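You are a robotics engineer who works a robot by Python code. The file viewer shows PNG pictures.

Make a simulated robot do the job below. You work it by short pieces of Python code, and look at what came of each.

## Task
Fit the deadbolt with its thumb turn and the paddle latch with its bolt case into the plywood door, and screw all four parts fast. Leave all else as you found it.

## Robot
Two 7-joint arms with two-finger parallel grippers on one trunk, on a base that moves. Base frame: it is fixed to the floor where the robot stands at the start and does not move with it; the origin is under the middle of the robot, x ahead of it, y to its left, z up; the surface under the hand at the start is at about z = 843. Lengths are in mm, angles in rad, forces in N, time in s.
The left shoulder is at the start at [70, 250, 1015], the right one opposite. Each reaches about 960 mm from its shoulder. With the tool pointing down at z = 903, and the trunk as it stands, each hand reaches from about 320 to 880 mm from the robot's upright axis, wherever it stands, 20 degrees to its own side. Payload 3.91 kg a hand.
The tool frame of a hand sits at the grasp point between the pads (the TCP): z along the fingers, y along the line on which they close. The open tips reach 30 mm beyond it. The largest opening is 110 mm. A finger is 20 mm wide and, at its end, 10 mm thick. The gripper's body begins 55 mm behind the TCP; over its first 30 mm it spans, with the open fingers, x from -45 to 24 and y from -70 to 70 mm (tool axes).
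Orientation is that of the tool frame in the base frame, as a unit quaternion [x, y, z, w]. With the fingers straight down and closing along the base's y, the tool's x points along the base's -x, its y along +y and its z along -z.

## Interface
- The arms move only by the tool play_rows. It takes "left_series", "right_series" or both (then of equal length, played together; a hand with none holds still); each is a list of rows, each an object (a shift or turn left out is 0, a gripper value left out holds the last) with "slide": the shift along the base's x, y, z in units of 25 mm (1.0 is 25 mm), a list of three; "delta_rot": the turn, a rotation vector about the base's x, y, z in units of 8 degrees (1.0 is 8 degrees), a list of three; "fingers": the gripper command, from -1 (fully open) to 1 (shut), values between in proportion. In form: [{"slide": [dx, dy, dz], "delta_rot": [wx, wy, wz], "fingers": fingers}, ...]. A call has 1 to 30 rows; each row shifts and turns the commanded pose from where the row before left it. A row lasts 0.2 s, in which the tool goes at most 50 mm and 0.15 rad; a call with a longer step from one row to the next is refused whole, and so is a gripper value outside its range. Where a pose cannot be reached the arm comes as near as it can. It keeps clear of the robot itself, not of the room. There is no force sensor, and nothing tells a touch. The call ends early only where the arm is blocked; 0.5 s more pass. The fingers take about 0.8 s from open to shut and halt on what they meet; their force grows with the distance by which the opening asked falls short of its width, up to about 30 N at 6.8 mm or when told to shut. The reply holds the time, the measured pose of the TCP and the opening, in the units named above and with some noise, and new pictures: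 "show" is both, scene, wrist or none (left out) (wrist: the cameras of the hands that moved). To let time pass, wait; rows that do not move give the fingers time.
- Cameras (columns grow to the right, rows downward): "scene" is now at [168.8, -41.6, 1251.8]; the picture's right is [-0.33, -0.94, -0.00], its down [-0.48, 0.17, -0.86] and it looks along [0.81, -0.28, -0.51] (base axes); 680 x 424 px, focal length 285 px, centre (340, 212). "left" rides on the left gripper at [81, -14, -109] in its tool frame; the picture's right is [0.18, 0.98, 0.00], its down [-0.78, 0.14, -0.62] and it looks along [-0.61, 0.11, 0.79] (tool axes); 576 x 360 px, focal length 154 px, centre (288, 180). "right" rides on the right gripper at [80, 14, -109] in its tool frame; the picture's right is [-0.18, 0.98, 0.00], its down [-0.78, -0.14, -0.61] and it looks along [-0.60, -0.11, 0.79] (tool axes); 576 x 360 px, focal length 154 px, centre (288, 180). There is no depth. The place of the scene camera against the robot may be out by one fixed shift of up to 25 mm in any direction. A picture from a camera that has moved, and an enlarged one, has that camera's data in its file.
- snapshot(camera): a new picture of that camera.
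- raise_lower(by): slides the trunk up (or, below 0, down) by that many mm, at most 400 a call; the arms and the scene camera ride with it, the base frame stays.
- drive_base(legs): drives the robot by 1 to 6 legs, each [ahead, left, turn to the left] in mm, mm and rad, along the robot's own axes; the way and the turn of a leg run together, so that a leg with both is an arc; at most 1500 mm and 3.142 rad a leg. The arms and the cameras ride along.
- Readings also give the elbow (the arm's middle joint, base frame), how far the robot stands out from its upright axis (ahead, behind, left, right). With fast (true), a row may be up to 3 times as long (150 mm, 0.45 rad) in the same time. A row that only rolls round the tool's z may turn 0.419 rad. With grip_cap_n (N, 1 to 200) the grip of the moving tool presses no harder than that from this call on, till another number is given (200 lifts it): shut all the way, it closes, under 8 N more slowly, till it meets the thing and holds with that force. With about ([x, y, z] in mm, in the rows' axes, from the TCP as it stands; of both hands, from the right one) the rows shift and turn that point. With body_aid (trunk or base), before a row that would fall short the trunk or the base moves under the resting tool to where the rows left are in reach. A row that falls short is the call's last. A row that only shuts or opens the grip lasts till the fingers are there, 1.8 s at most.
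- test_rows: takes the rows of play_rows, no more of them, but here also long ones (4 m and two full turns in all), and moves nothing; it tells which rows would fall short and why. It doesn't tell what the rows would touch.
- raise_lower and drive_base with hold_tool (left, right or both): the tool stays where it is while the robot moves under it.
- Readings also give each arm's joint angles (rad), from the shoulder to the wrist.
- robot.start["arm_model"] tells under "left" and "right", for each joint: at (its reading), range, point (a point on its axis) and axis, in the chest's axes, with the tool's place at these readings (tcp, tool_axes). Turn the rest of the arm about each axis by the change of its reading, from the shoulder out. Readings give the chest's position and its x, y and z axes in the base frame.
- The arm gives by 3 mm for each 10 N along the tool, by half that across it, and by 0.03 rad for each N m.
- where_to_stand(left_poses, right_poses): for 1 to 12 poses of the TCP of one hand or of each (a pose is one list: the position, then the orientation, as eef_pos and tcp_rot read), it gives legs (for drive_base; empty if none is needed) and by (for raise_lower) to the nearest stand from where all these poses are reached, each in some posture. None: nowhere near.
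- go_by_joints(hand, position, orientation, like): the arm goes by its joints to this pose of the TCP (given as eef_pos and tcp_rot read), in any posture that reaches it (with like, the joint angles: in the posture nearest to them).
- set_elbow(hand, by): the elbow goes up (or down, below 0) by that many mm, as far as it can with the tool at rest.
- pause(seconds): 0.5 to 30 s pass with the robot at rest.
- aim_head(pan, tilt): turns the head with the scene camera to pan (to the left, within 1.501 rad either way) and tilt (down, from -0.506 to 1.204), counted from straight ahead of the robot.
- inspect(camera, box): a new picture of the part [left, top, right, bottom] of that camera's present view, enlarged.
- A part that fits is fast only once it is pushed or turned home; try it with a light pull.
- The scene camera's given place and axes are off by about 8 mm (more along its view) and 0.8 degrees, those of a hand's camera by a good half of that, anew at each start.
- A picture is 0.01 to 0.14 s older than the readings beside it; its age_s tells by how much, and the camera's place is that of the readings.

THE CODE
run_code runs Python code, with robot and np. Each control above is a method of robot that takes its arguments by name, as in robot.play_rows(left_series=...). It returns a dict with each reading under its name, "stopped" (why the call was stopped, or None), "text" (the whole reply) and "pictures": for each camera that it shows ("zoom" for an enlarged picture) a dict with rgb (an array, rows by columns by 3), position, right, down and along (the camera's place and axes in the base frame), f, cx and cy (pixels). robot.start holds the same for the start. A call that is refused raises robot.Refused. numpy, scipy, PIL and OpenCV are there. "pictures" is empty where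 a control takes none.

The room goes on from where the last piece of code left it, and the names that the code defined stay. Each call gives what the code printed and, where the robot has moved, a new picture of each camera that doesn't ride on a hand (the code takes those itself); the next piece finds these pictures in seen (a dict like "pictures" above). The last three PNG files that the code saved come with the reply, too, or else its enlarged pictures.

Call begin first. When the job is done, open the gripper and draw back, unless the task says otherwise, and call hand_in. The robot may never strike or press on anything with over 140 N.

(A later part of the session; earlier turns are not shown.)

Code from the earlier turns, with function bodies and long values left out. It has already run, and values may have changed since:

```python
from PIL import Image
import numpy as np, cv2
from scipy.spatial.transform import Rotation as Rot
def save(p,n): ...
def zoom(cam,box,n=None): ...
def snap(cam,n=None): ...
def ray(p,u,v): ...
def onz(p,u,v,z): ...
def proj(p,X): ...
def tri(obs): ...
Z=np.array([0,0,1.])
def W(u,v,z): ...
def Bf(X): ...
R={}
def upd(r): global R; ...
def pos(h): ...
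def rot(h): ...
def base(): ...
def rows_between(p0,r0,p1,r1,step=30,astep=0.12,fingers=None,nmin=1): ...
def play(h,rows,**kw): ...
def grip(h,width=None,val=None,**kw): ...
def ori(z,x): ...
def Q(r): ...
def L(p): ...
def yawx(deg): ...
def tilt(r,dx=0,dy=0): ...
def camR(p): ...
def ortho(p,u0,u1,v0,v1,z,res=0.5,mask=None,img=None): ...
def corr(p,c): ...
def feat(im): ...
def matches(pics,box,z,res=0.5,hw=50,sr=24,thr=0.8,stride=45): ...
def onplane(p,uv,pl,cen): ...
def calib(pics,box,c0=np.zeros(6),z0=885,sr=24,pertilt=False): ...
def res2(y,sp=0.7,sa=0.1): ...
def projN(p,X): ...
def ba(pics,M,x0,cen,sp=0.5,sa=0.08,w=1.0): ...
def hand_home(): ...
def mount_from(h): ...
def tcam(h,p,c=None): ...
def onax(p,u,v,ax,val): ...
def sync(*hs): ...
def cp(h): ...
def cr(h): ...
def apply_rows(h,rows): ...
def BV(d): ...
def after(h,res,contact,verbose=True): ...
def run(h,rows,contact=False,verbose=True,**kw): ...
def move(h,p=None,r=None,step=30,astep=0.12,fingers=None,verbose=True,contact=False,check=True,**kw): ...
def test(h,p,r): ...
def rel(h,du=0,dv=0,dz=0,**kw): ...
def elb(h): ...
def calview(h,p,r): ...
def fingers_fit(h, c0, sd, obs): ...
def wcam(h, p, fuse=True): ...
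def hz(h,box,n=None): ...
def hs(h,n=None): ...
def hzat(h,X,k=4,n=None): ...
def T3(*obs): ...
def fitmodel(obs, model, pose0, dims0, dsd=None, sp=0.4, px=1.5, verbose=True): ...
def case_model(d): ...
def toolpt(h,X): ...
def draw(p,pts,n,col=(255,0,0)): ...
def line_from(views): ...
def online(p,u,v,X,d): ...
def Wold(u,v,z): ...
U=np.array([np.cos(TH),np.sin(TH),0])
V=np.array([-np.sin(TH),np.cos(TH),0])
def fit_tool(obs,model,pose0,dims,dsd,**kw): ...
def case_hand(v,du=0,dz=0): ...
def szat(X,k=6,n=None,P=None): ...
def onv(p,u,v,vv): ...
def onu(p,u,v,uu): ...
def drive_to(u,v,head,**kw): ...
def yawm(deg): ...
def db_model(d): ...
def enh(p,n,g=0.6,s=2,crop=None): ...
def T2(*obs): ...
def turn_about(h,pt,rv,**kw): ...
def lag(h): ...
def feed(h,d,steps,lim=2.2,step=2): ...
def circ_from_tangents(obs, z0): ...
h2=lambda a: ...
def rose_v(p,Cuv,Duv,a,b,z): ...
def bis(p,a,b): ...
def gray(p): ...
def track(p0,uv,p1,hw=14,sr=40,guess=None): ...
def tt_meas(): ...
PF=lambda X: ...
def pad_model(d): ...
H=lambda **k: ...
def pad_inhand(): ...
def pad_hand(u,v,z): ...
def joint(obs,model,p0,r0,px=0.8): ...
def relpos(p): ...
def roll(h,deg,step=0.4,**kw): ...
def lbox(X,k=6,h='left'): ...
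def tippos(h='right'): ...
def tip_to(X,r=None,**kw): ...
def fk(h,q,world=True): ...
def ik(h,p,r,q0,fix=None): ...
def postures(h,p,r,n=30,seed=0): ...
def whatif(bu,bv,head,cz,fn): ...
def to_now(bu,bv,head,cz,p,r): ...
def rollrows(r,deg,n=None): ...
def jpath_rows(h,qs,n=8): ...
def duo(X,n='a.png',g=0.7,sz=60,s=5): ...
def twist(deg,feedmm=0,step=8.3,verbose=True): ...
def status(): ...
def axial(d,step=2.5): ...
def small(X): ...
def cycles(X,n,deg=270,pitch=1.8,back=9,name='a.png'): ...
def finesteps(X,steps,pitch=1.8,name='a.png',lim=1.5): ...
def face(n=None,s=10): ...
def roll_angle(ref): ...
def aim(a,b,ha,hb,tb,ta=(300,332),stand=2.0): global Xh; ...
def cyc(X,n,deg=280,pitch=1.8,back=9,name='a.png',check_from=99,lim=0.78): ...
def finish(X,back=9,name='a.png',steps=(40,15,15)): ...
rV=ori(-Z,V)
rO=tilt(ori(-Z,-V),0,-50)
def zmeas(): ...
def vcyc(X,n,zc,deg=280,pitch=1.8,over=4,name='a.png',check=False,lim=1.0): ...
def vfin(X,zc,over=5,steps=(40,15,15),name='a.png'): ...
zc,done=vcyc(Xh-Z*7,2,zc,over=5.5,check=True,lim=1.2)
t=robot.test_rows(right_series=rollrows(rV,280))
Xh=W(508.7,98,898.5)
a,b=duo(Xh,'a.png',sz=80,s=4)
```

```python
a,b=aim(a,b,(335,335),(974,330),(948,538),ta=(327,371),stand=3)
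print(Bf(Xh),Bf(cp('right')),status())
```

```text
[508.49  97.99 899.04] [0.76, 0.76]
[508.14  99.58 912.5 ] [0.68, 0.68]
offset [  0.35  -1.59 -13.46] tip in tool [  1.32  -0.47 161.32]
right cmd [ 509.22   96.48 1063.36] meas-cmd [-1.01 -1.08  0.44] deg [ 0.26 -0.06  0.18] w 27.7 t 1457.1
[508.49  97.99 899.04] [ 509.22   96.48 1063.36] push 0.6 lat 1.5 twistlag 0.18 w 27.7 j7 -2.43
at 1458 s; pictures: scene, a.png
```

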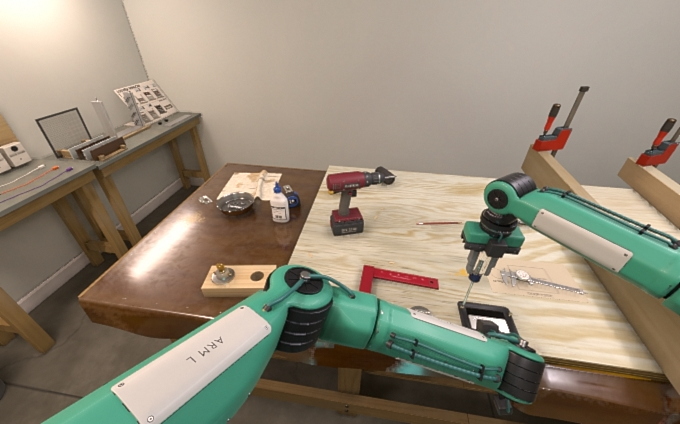

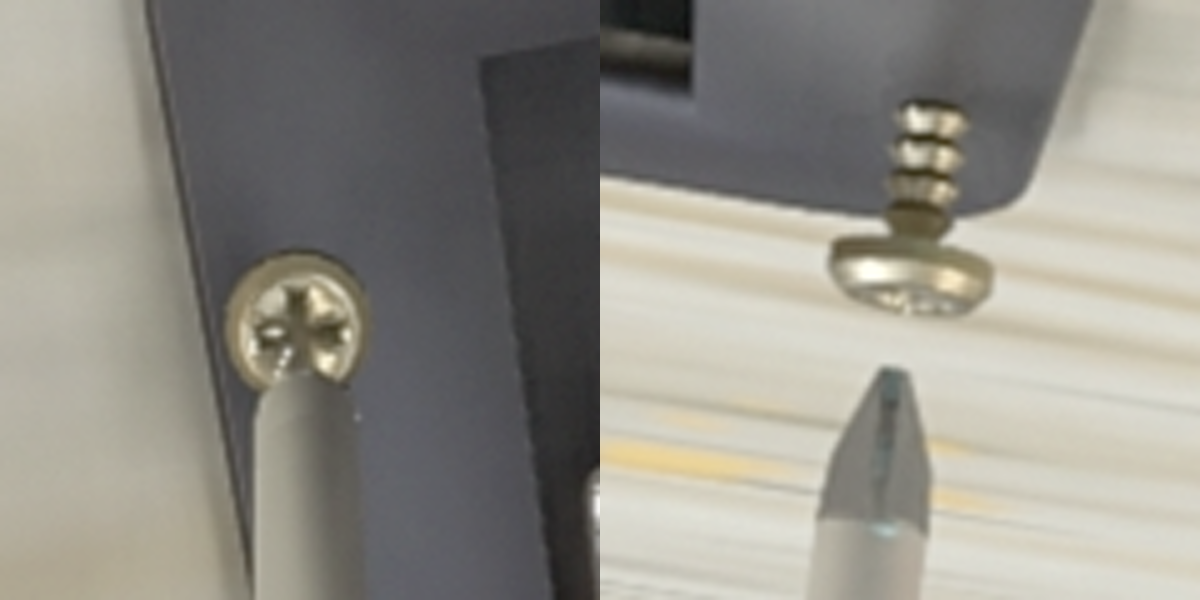

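```python
move('right',cp('right')-U*0.5+V*0.8,contact=True,step=2,verbose=False)
zc,done=vcyc(Xh-Z*4,3,1057.8,over=5.5)
```

```text
0 z 1057.2 -> 1056.3 push 4.9 lat 0.1 twistlag 0.09 w 27.7 j7 -2.44 | push 5.4 lat 0.7 twistlag 0.32 w 27.7 j7 2.40 | turned 280 [(0.32, np.float64(1056.3))] free err 0.1 2.2
1 z 1056.7 -> 1055.1 push 5.9 lat 0.6 twistlag 0.18 w 27.7 j7 -2.44 | push 5.7 lat 0.9 twistlag 0.55 w 27.7 j7 2.38 | turned 280 [(0.55, np.float64(1055.1))] free err 0.9 1.5
2 z 1056.9 -> 1052.7 push 7.3 lat 1.3 twistlag 0.25 w 27.7 j7 -2.44 | push 4.5 lat 0.8 twistlag 0.43 w 27.7 j7 2.39 | turned 280 [(0.43, np.float64(1052.7))] free err 1.1 0.5
at 1512 s; pictures: scene, a.png
```

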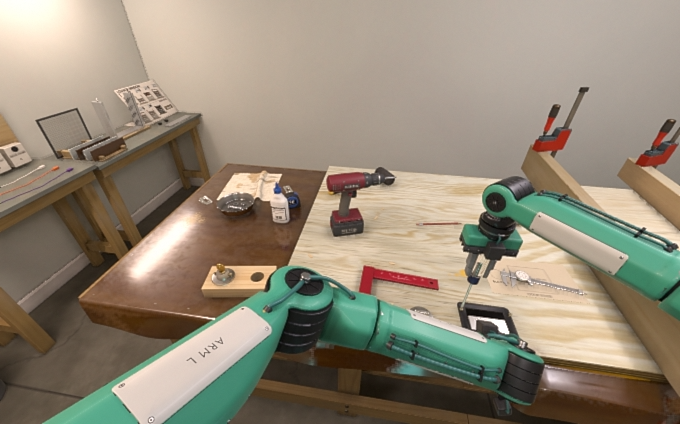

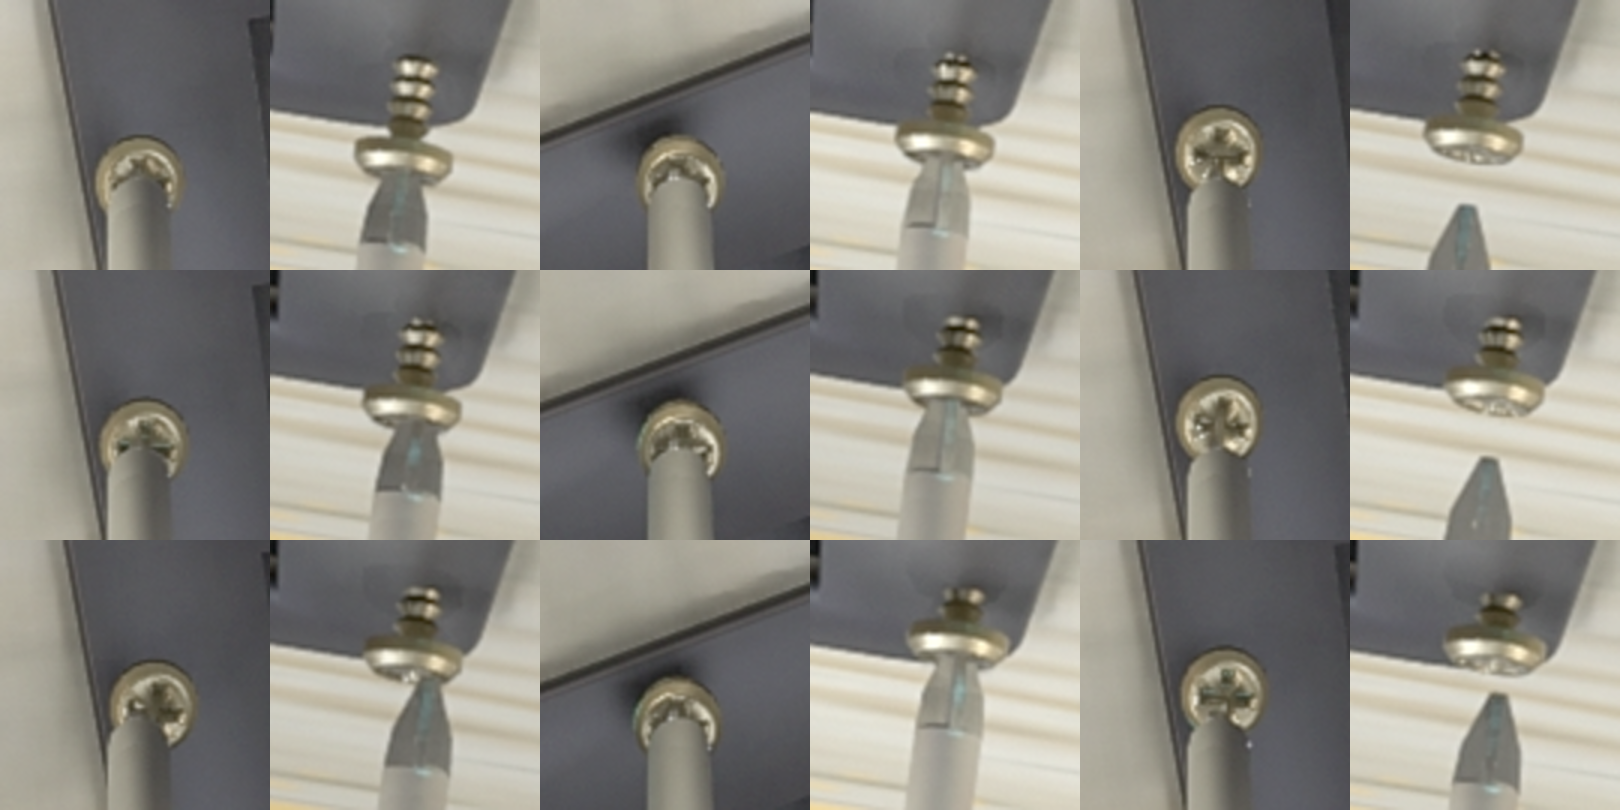

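```python
move('right',cp('right')+U*0.7+V*0.3,contact=True,step=2,verbose=False)
zc,done=vcyc(Xh-Z*6,1,1053.2,over=5.5,name='b.png')
zc,done=vcyc(Xh-Z*7,2,zc,over=5.5,check=True,lim=1.25)
```

```text
0 z 1052.4 -> 1051.8 push 4.7 lat 1.6 twistlag 0.34 w 27.7 j7 -2.45 | push 5.5 lat 1.9 twistlag 0.55 w 27.7 j7 2.38 | turned 280 [(0.55, np.float64(1051.8))] free err 0.0 -0.0
0 z 1051.1 -> 1050.5 push 4.8 lat 2.3 twistlag 0.18 w 27.7 j7 -2.44 | push 5.6 lat 0.7 twistlag 1.24 w 27.7 j7 2.37 | turned 280 [(0.71, np.float64(1050.8)), (0.87, np.float64(1050.6)), (0.67, np.float64(1051.4)), (0.87, np.float64(1050.8)), (1.04, np.float64(1051.3)), (0.89, np.float64(1051.2)), (1.24, np.float64(1050.5))] free err 2.4 2.2
1 z 1050.9 -> 1049.4 push 5.9 lat 1.9 twistlag 0.34 w 27.7 j7 -2.45 | push 5.1 lat 1.6 twistlag 1.44 w 27.7 j7 -0.04 | turned 140 [(1.17, np.float64(1051.5)), (1.34, np.float64(1049.6)), (1.44, np.float64(1049.4))] free err 1.1 1.4
at 1565 s; pictures: scene, b.png, a.png
```

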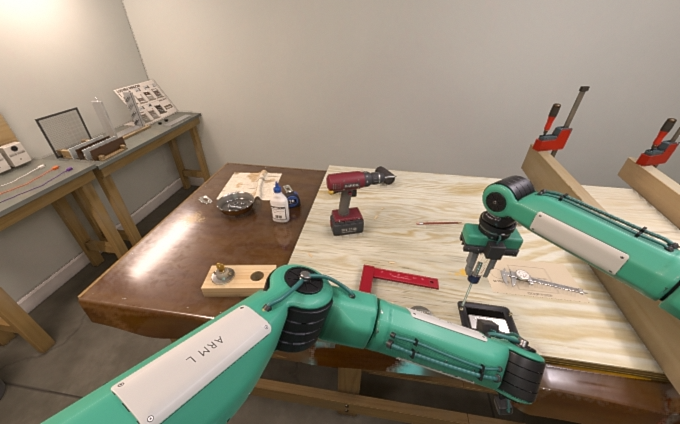

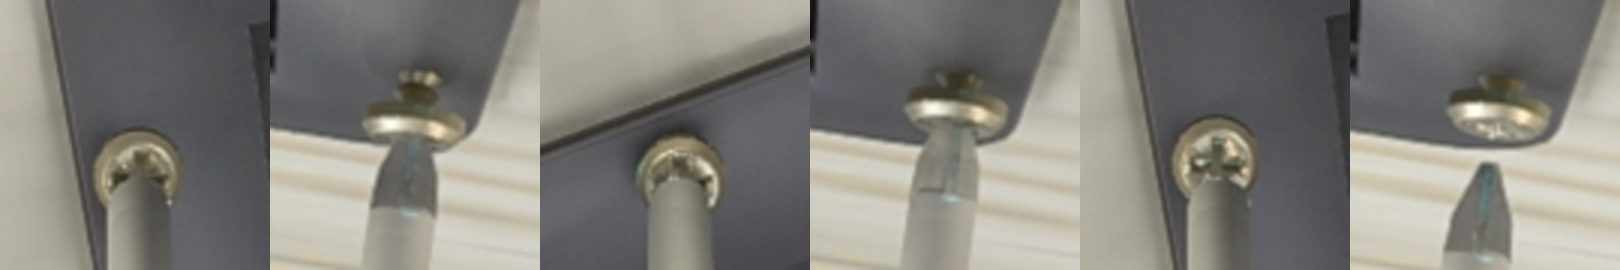

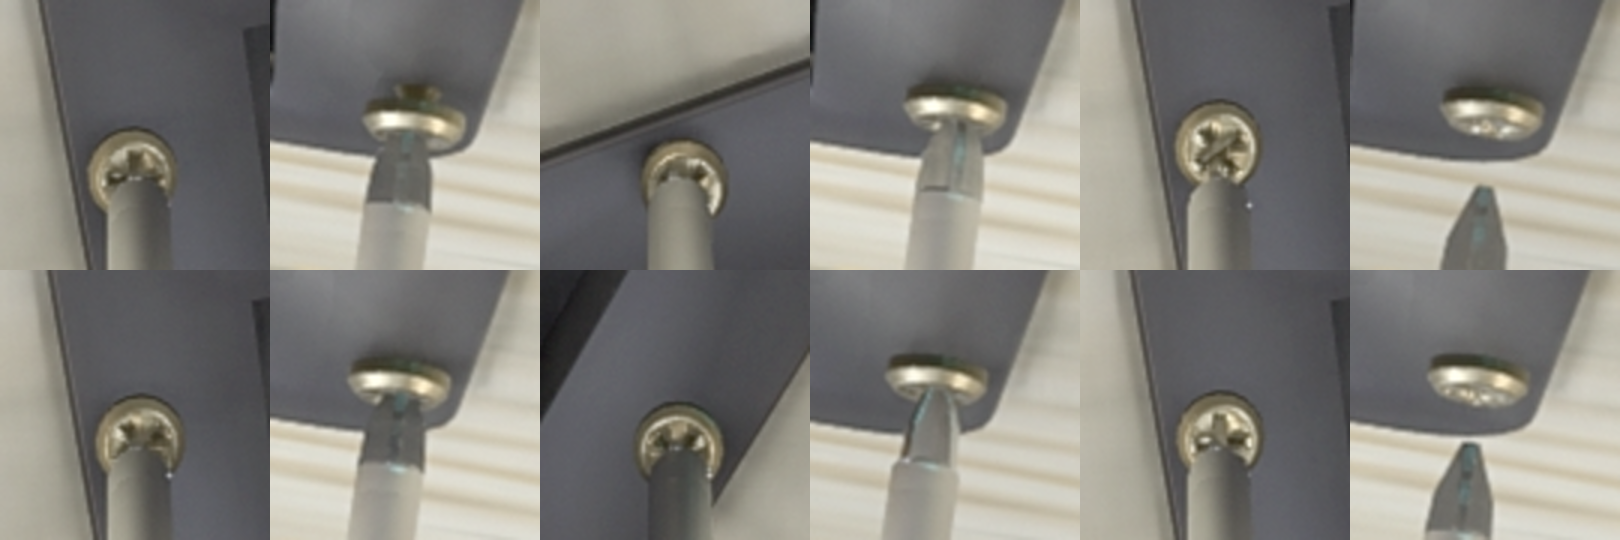

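```python
vfin(Xh-Z*8,1049.8,over=5.5)
```

```text
['push 6.1 lat 1.2 twistlag 0.25 w 27.7 j7 -2.44', np.float64(1050.4), 1.99, 1.82, 1.86]
at 1575 s; pictures: scene, a.png
```

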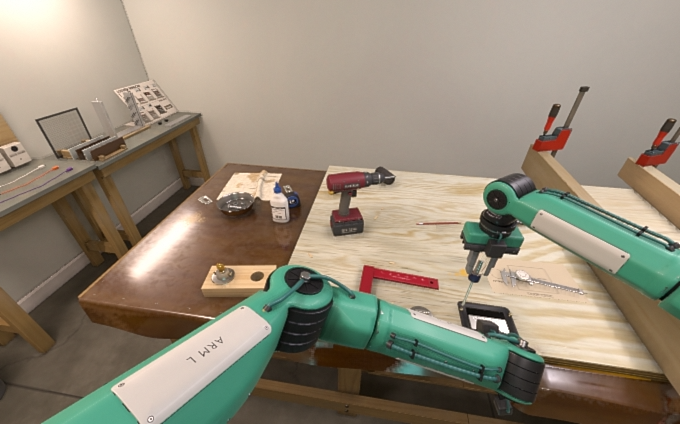

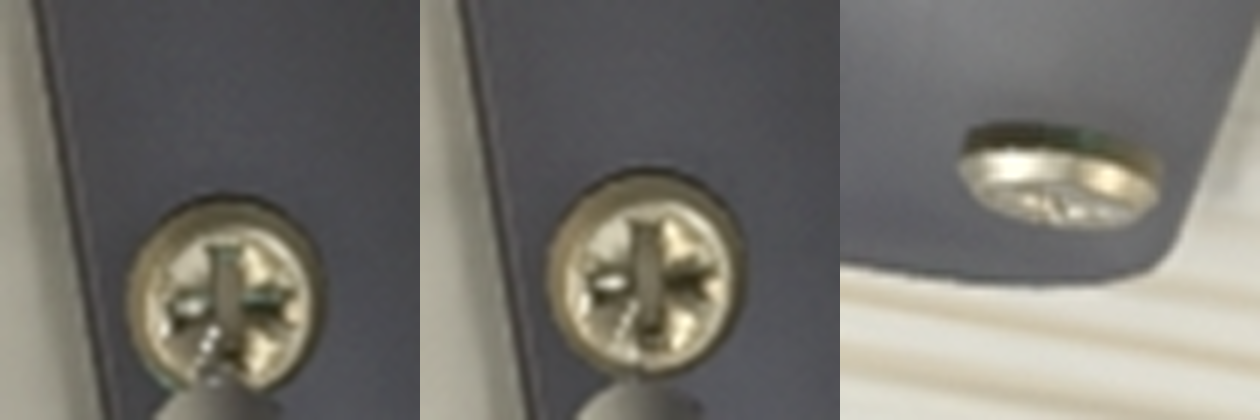

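```python
X7=Xh.copy()
t=Bf(tippos()); tip_to(W(t[0],t[1],935),step=10,contact=True)
tip_to(W(632,97.5,935),step=15); elb('right')
move('left',W(570,-10,945),rO,step=20); elb('left')
tip_to(W(632,97.5,912),step=5)
t=robot.test_rows(right_series=rollrows(rV,280)); print(t['text'])
upd(robot.pause(seconds=0.5))
Xh=W(631.5,98,899)
a,b=duo(Xh,'a.png',sz=80,s=4)
```

```text
right cmd [ 509.41   97.59 1097.  ] meas-cmd [-0.8  -1.19 -2.  ] deg [0.08 0.09 0.5 ] w 27.7 t 1576.0
right cmd [ 632.06   97.51 1097.  ] meas-cmd [-0.16  0.41 -1.2 ] deg [0.08 0.09 0.5 ] w 27.7 t 1578.4
right joints [1.386, 0.789, -1.325, 1.307, 1.412, -1.639, -2.655] elbow [ 788.88 -241.58 1266.5 ]
Traceback (most recent call last):
  File "code186", line 4, in <module>
    move('left',W(570,-10,945),rO,step=20); elb('left')
    ~~~~^^^^^^^^^^^^^^^^^^^^^^^^^^^^^^^^^^
  File "code22", line 27, in move
    if not t['text'].startswith('every row'): raise RuntimeError(t['text'])
                                              ^^^^^^^^^^^^^^^^^^^^^^^^^^^^^
RuntimeError: left hand would fall short: row 2 (row 2: the arm would meet the robot's body; short by 28.0 mm and 0.0 rad; no clear posture reaches the last pose from here; it does with the base -71.0 mm ahead and -71.0 to the left; it does with the tool turned by [-0.035, -0.157, -0.192] rad about the base axes; with body_aid the robot looks for a place from which the rows are in reach)
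at 1578 s; pictures: scene
```

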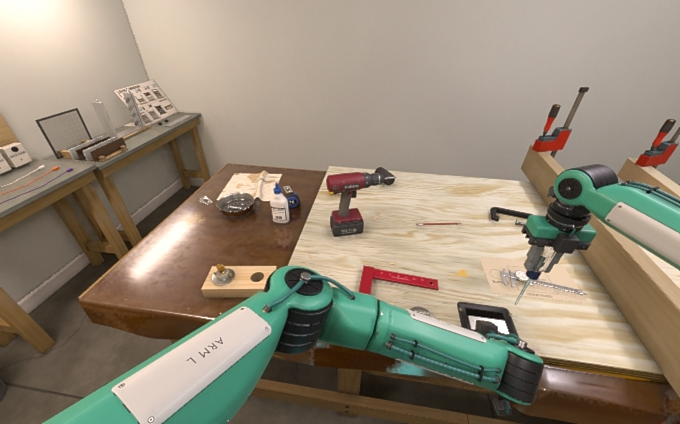

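```python
rO2=Rot.from_rotvec(Z*np.radians(-32))*rO
move('left',W(565,5,948),rO2,step=20); elb('left')
tip_to(W(632,97.5,912),step=5)
t=robot.test_rows(right_series=rollrows(rV,280)); print(t['text'])
upd(robot.pause(seconds=0.5))
Xh=W(631.5,98,899)
a,b=duo(Xh,'a.png',sz=80,s=4)
```

```text
left cmd [565.   5. 948.] meas-cmd [-3.25 -0.09  0.7 ] deg [-0.25  0.06  0.01] w 110.1 t 1580.5
left joints [1.292, -0.257, -1.904, 1.168, 0.478, -0.874, 1.436] elbow [ 137.62 -169.55 1200.1 ]
right cmd [ 632.11   97.47 1074.  ] meas-cmd [-1.78 -0.81 -1.8 ] deg [0.06 0.07 0.4 ] w 27.7 t 1581.9
every row is in reach
at 1582 s; pictures: scene, a.png
```

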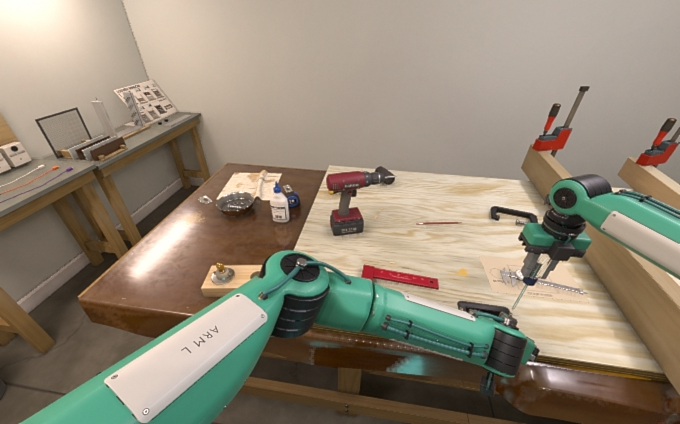

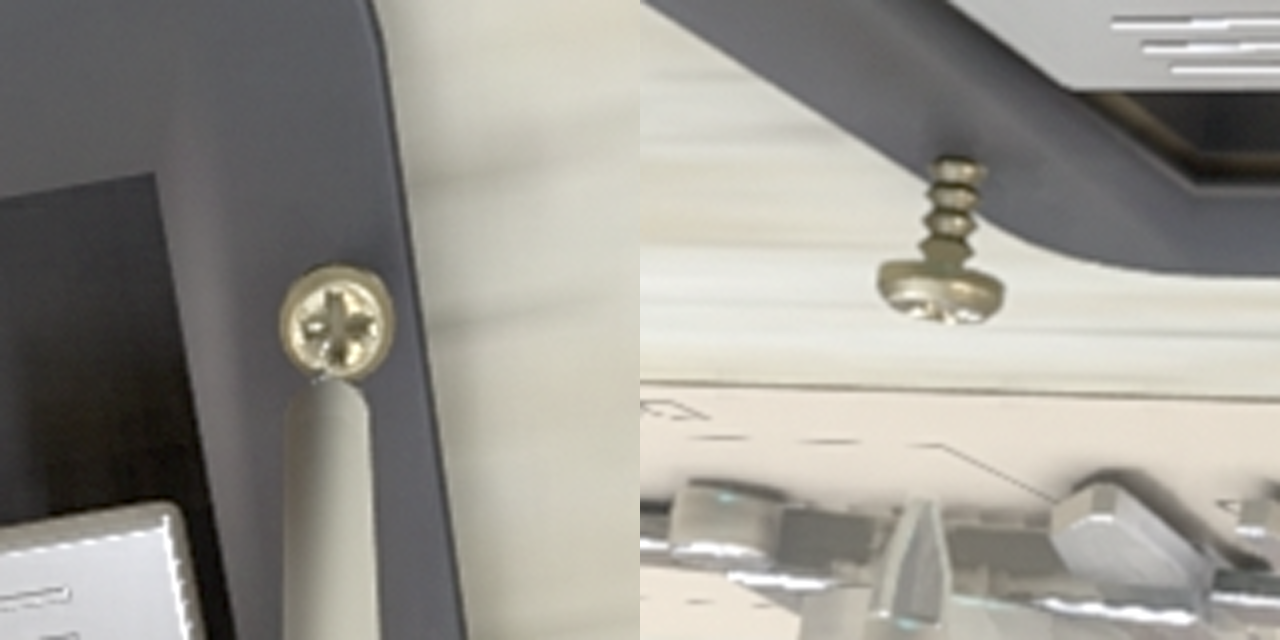

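```python
a,b=aim(a,b,(337,325),(940,311),(925,498),ta=(327,371),stand=3)
print(Bf(Xh),Bf(cp('right')),status())
```

```text
[632.1   97.64 898.65] [0.59, 0.59]
[631.44  98.24 911.35] [0.67, 0.67]
offset [  0.66  -0.6  -12.7 ] tip in tool [  0.67   0.04 162.29]
right cmd [ 632.42   96.7  1063.94] meas-cmd [-0.5  -0.31 -0.74] deg [0.05 0.06 0.16] w 27.7 t 1583.9
[632.1   97.64 898.65] [ 632.42   96.7  1063.94] push -0.4 lat 0.2 twistlag 0.32 w 27.7 j7 -2.65
at 1584 s; pictures: scene, a.png
```

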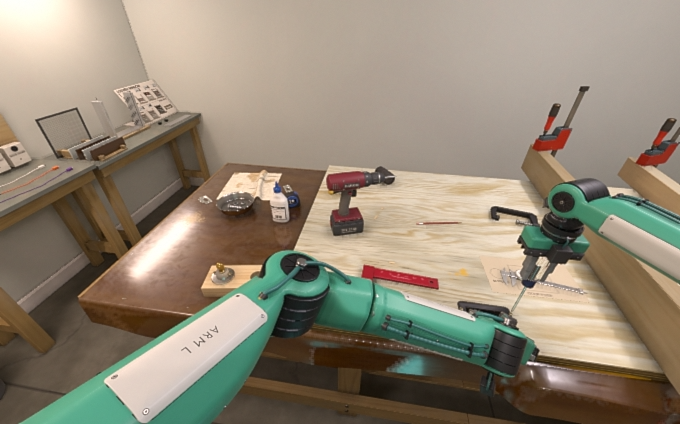

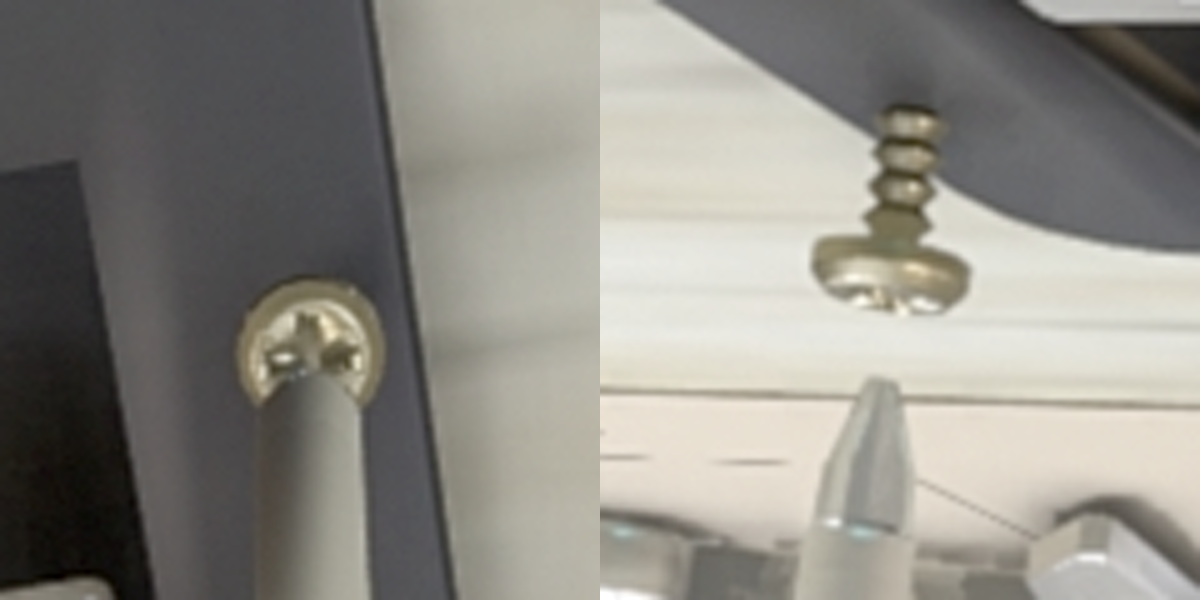

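```python
_tw=twist
def twist(*a,**k):
    r=_tw(*a,**k); ELB.append(Bf(R['right_elbow']).round()); return r
ELB=[]
zc,done=vcyc(Xh-Z*4,1,1057.5,over=5.5); print(ELB)
```

```text
0 z 1057.7 -> 1055.6 push 5.7 lat 0.9 twistlag 0.16 w 27.7 j7 -2.66 | push 5.0 lat 0.9 twistlag 0.36 w 27.7 j7 2.19 | turned 280 [(0.36, np.float64(1055.6))] free err 1.3 0.5
[array([ 774., -244., 1208.]), array([ 787., -241., 1254.])]
at 1601 s; pictures: scene, a.png
```

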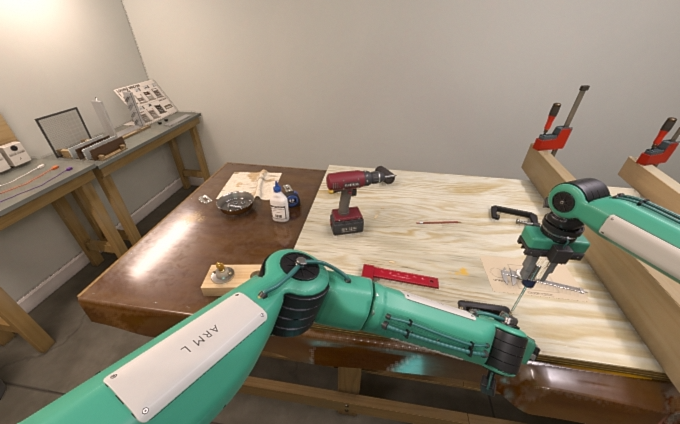

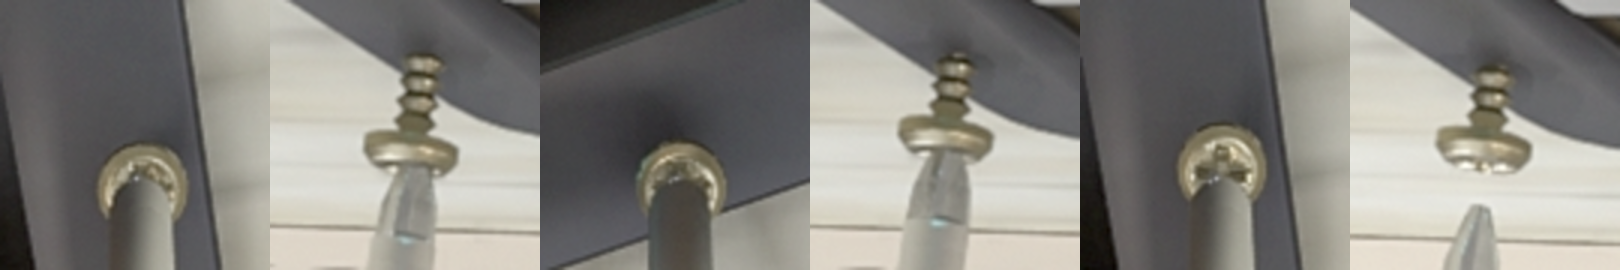

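```python
zc,done=vcyc(Xh-Z*5,3,zc+0.3,over=5.5); print(ELB)
```

```text
0 z 1055.6 -> 1054.3 push 5.2 lat 0.3 twistlag 0.16 w 27.7 j7 -2.66 | push 5.3 lat 0.9 twistlag 0.61 w 27.7 j7 2.19 | turned 280 [(0.61, np.float64(1054.3))] free err 2.3 2.6
1 z 1054.1 -> 1053.0 push 5.3 lat 1.1 twistlag 0.32 w 27.7 j7 -2.66 | push 5.6 lat 1.1 twistlag 0.36 w 27.7 j7 2.19 | turned 280 [(0.36, np.float64(1053.0))] free err 0.9 1.6
2 z 1052.7 -> 1051.6 push 5.2 lat 1.5 twistlag 0.32 w 27.7 j7 -2.66 | push 5.5 lat 2.0 twistlag 0.72 w 27.7 j7 2.17 | turned 280 [(0.72, np.float64(1051.6))] free err 1.4 1.6
[array([ 774., -244., 1208.]), array([ 787., -241., 1254.]), array([ 779., -246., 1202.]), array([ 788., -246., 1247.]), array([ 777., -245., 1207.]), array([ 787., -242., 1249.]), array([ 771., -244., 1196.]), array([ 789., -245., 1249.])]
at 1655 s; pictures: scene, a.png
```

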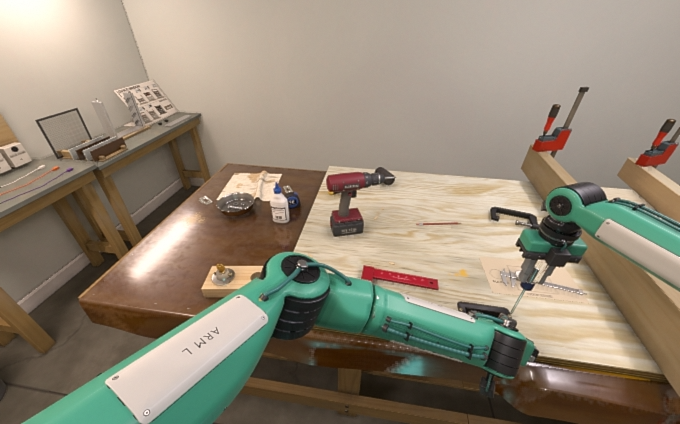

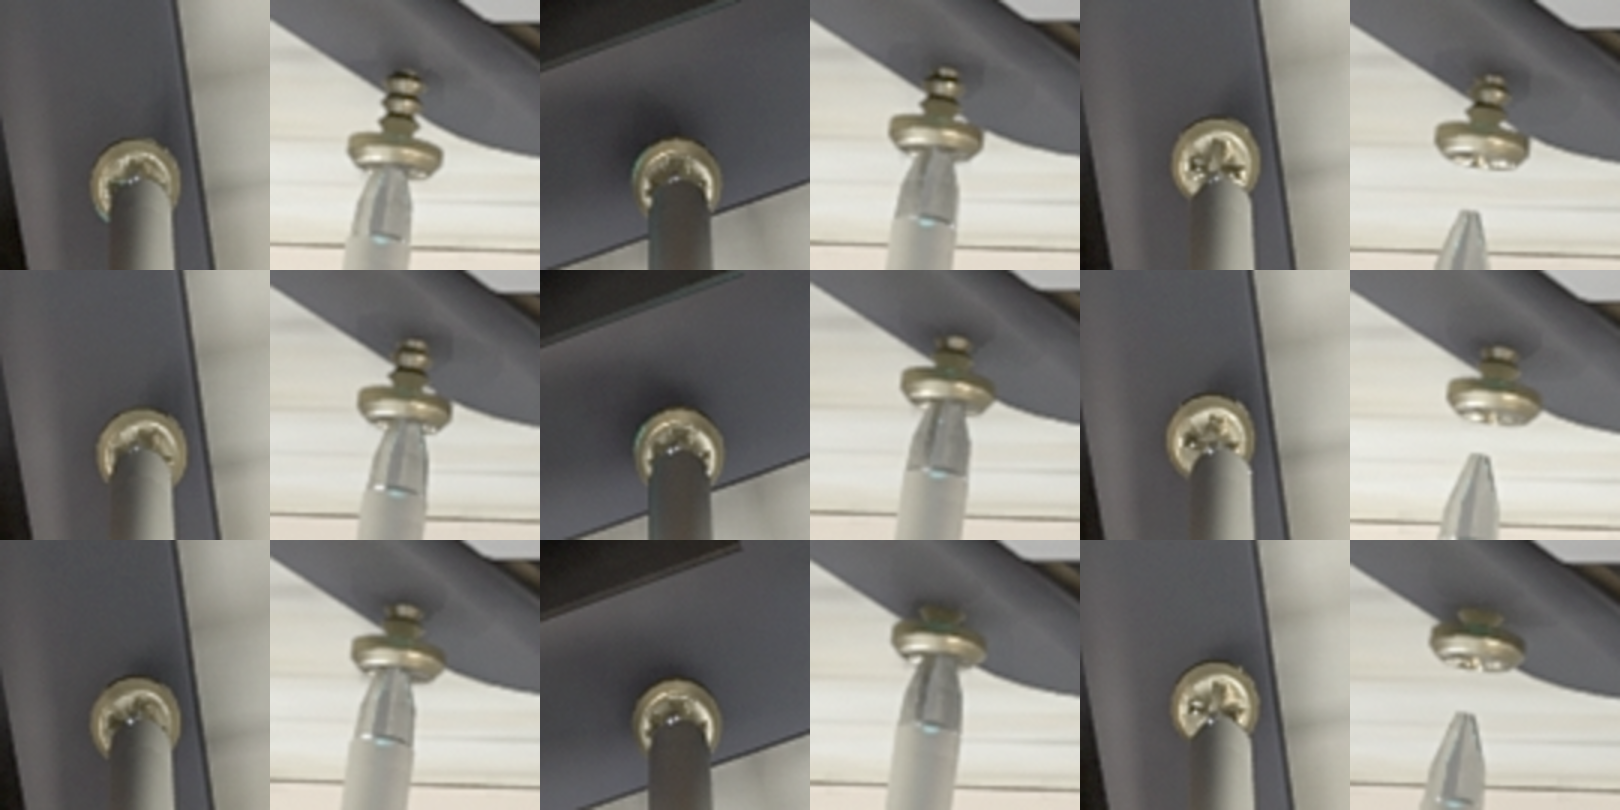

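```python
move('right',cp('right')-U*0.3-V*0.4,contact=True,step=2,verbose=False)
zc,done=vcyc(Xh-Z*7,2,zc,over=5.5,check=True,lim=1.3)
```

```text
0 z 1050.7 -> 1050.0 push 4.6 lat 0.5 twistlag 0.32 w 27.7 j7 -2.66 | push 5.3 lat 0.9 twistlag 1.06 w 27.7 j7 2.17 | turned 280 [(0.65, np.float64(1051.3)), (1.16, np.float64(1051.4)), (0.75, np.float64(1050.2)), (0.93, np.float64(1050.4)), (0.7, np.float64(1051.5)), (0.82, np.float64(1050.2)), (1.06, np.float64(1050.0))] free err 0.7 2.5
1 z 1051.0 -> 1049.3 push 6.5 lat 1.6 twistlag 0.48 w 27.7 j7 -2.67 | push 5.7 lat 0.9 twistlag 1.82 w 27.7 j7 0.35 | turned 175 [(1.33, np.float64(1048.9)), (1.27, np.float64(1048.7)), (1.67, np.float64(1049.3)), (1.82, np.float64(1049.3))] free err 1.1 -0.3
at 1693 s; pictures: scene, a.png
```

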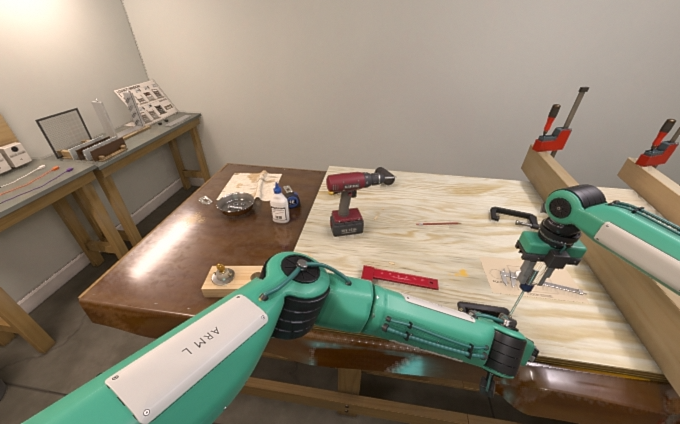

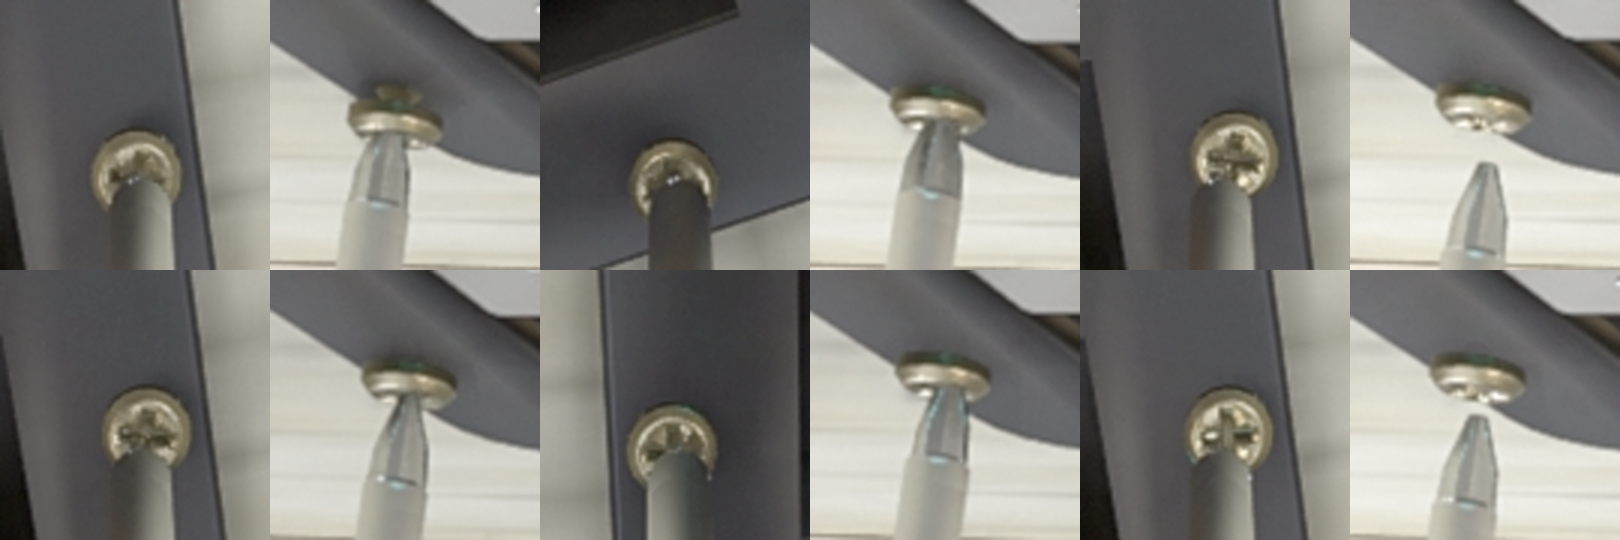

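```python
move('right',cp('right')+U*0.4+V*0.6,contact=True,step=2,verbose=False)
vfin(Xh-Z*8,1049.3,over=5.5)
```

```text
['push 5.2 lat 0.7 twistlag -0.00 w 27.7 j7 -2.67', np.float64(1049.0), 1.81, 1.64, 1.57]
at 1703 s; pictures: scene, a.png
```

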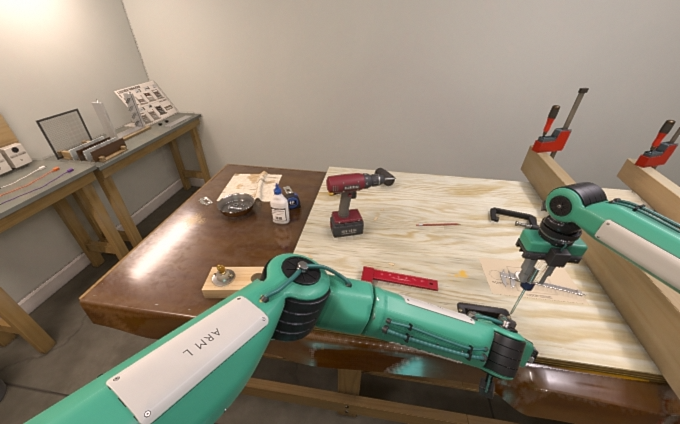

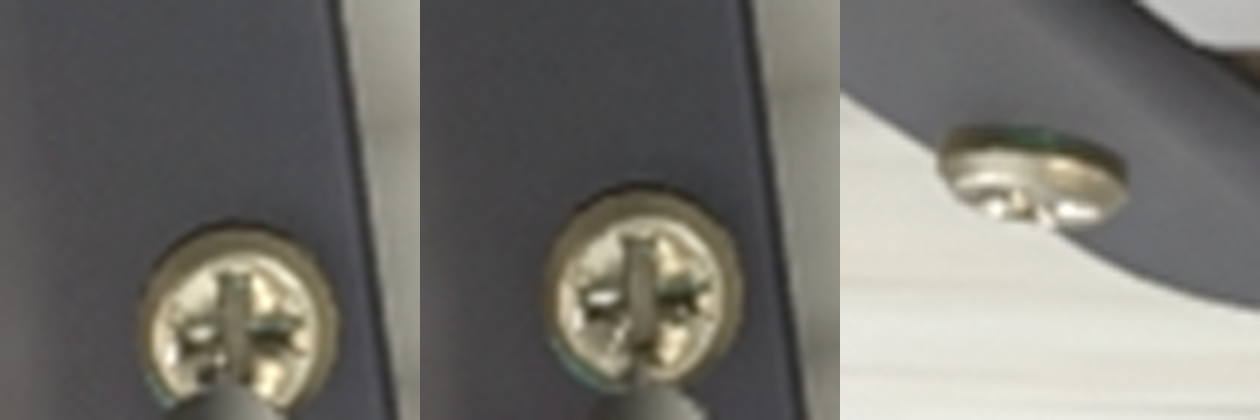

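```python
t=Bf(tippos()); tip_to(W(t[0],t[1],990),step=20,contact=True); sync('right')
move('left',W(485,-30,948),rO,step=20)
p=hs('left'); Image.fromarray(p['rgb'][::-1,::-1]).resize((1152,720)).save('c.png')
def rz(X,k,n):
    p=hzat('left',X,k); Image.fromarray((255*(p['rgb'][::-1,::-1]/255.)**0.8).astype(np.uint8)).resize((1152,720),Image.BICUBIC).save(n)
rz(W(570,30,880),3,'a.png'); rz(W(400,30,882),5,'b.png')
```

```text
right cmd [ 632.5    96.92 1152.  ] meas-cmd [-0.26  0.37 -1.3 ] deg [ 0.07 -0.1   0.32] w 27.7 t 1704.2
left cmd [485. -30. 948.] meas-cmd [ 0.37 -0.22 -0.2 ] deg [-0.27 -0.22  0.17] w 110.1 t 1705.7
at 1706 s; pictures: scene, c.png, a.png, b.png
```

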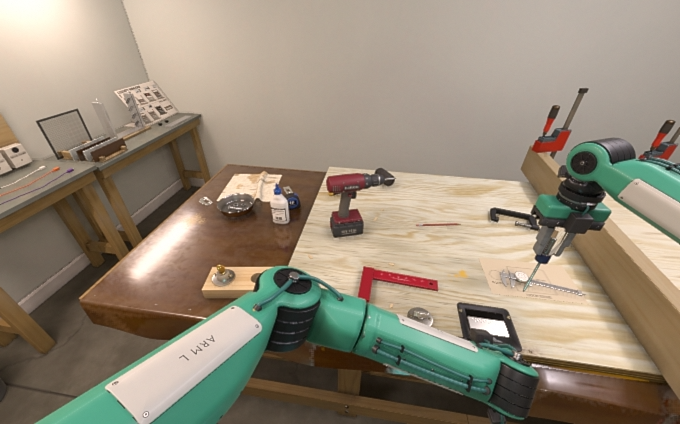

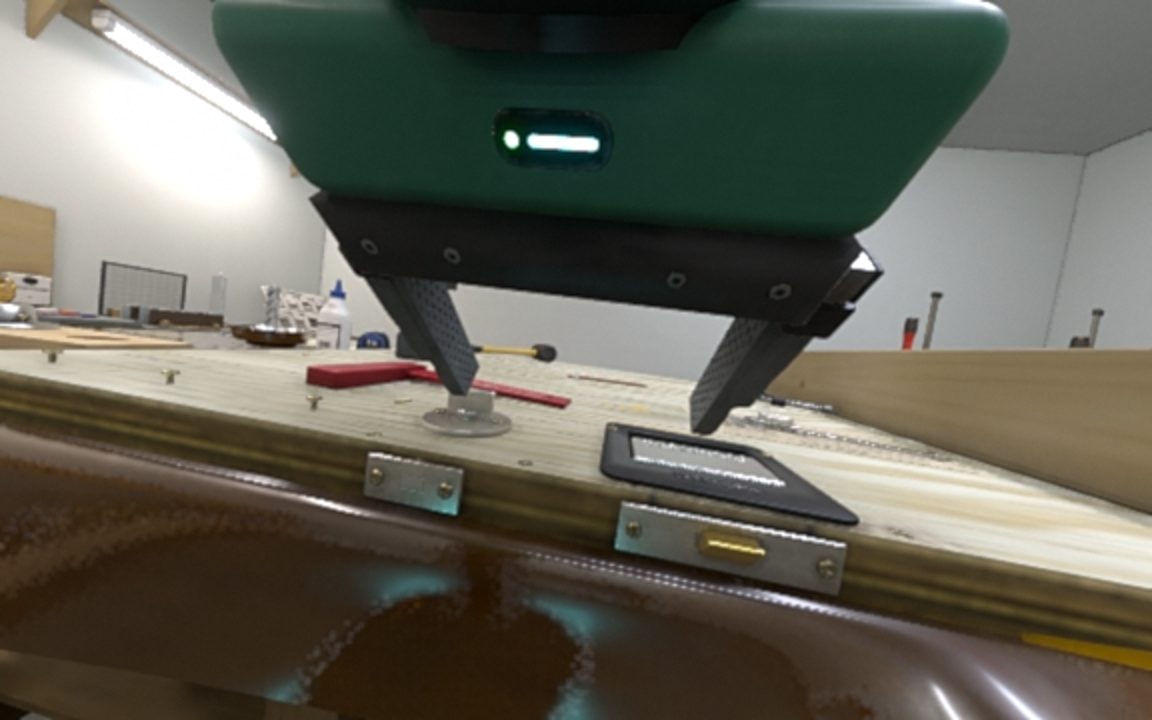

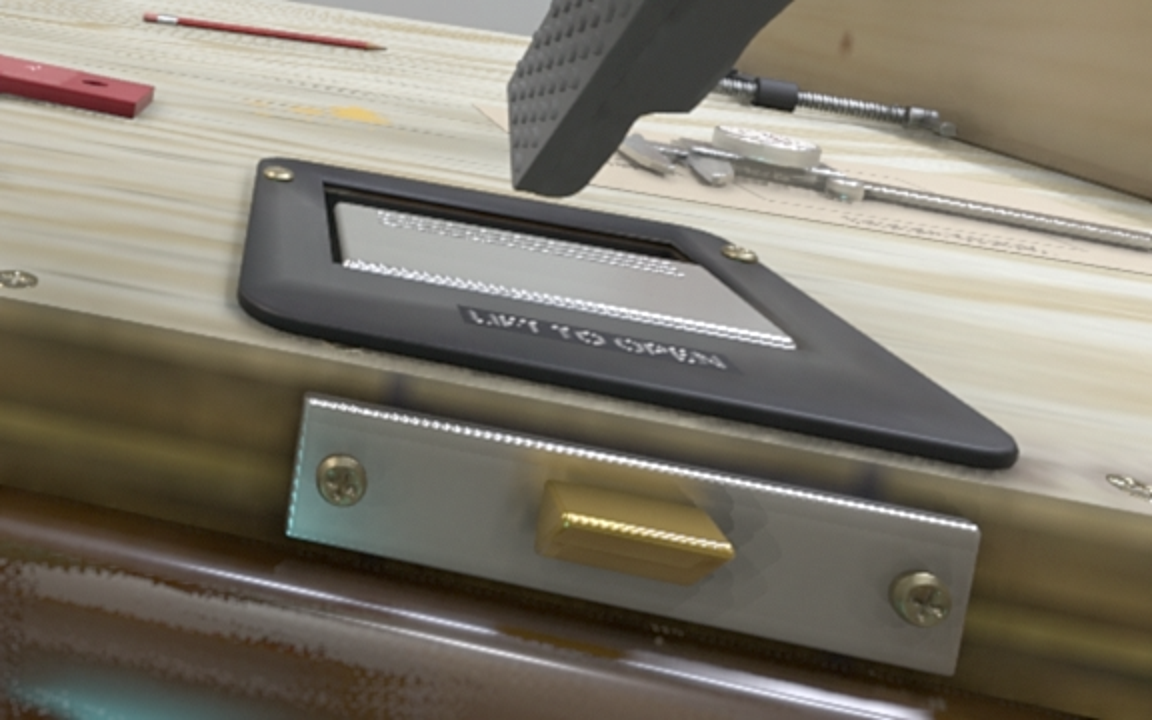

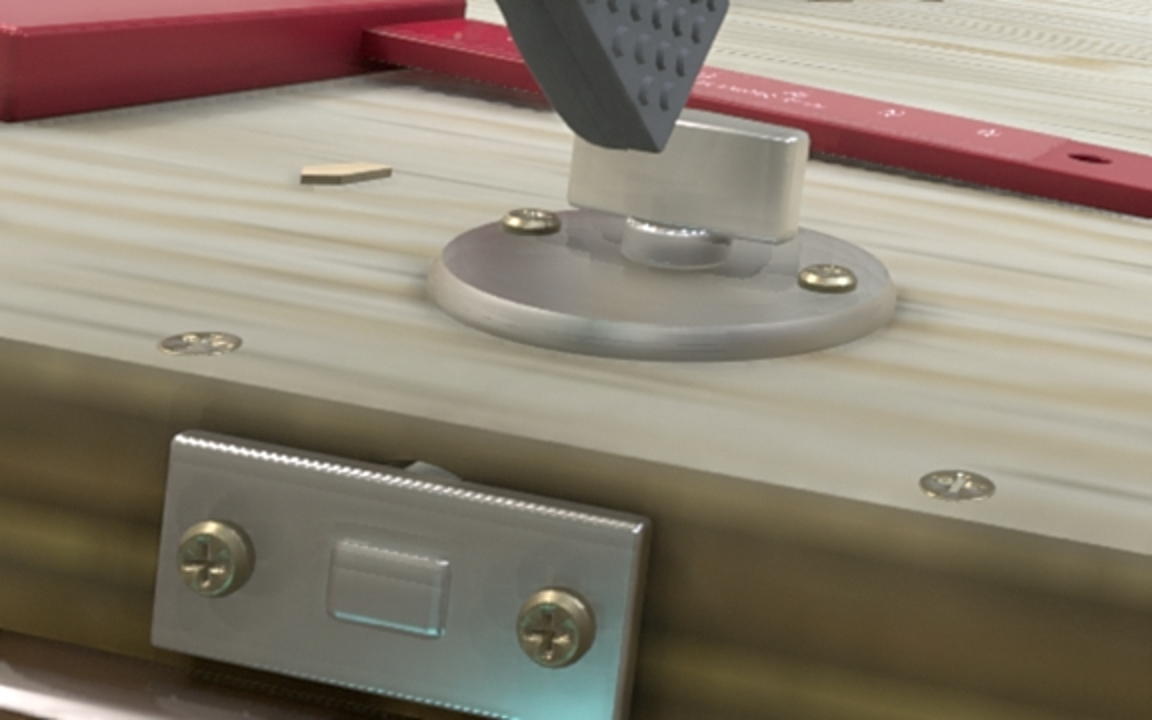

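```python
move('left',W(420,-20,1010),rO,step=20)
rT=tilt(ori(-Z,-V),0,0)
move('left',W(410,79,960),ori(-Z,-V),step=20)
p=hs('left'); print(Bf(p['position']))
def rz(X,k,n,flip=True):
    p=hzat('left',X,k); Image.fromarray((255*(p['rgb'][::-1,::-1]/255.)**0.7).astype(np.uint8)).resize((1152,720),Image.BICUBIC).save(n); return p
pa=rz(W(400,0,880),6,'a.png'); pb=rz(W(565,0,880),4,'b.png')
```

```text
left cmd [ 420.  -20. 1010.] meas-cmd [-0.8  -0.55 -0.7 ] deg [-0.1  -0.16  0.1 ] w 110.1 t 1707.1
left cmd [410.  79. 960.] meas-cmd [-1.2  -0.81 -0.1 ] deg [-0.25  0.05 -0.08] w 110.1 t 1709.2
[ 423.01   -0.25 1066.11]
at 1709 s; pictures: scene, a.png, b.png
```

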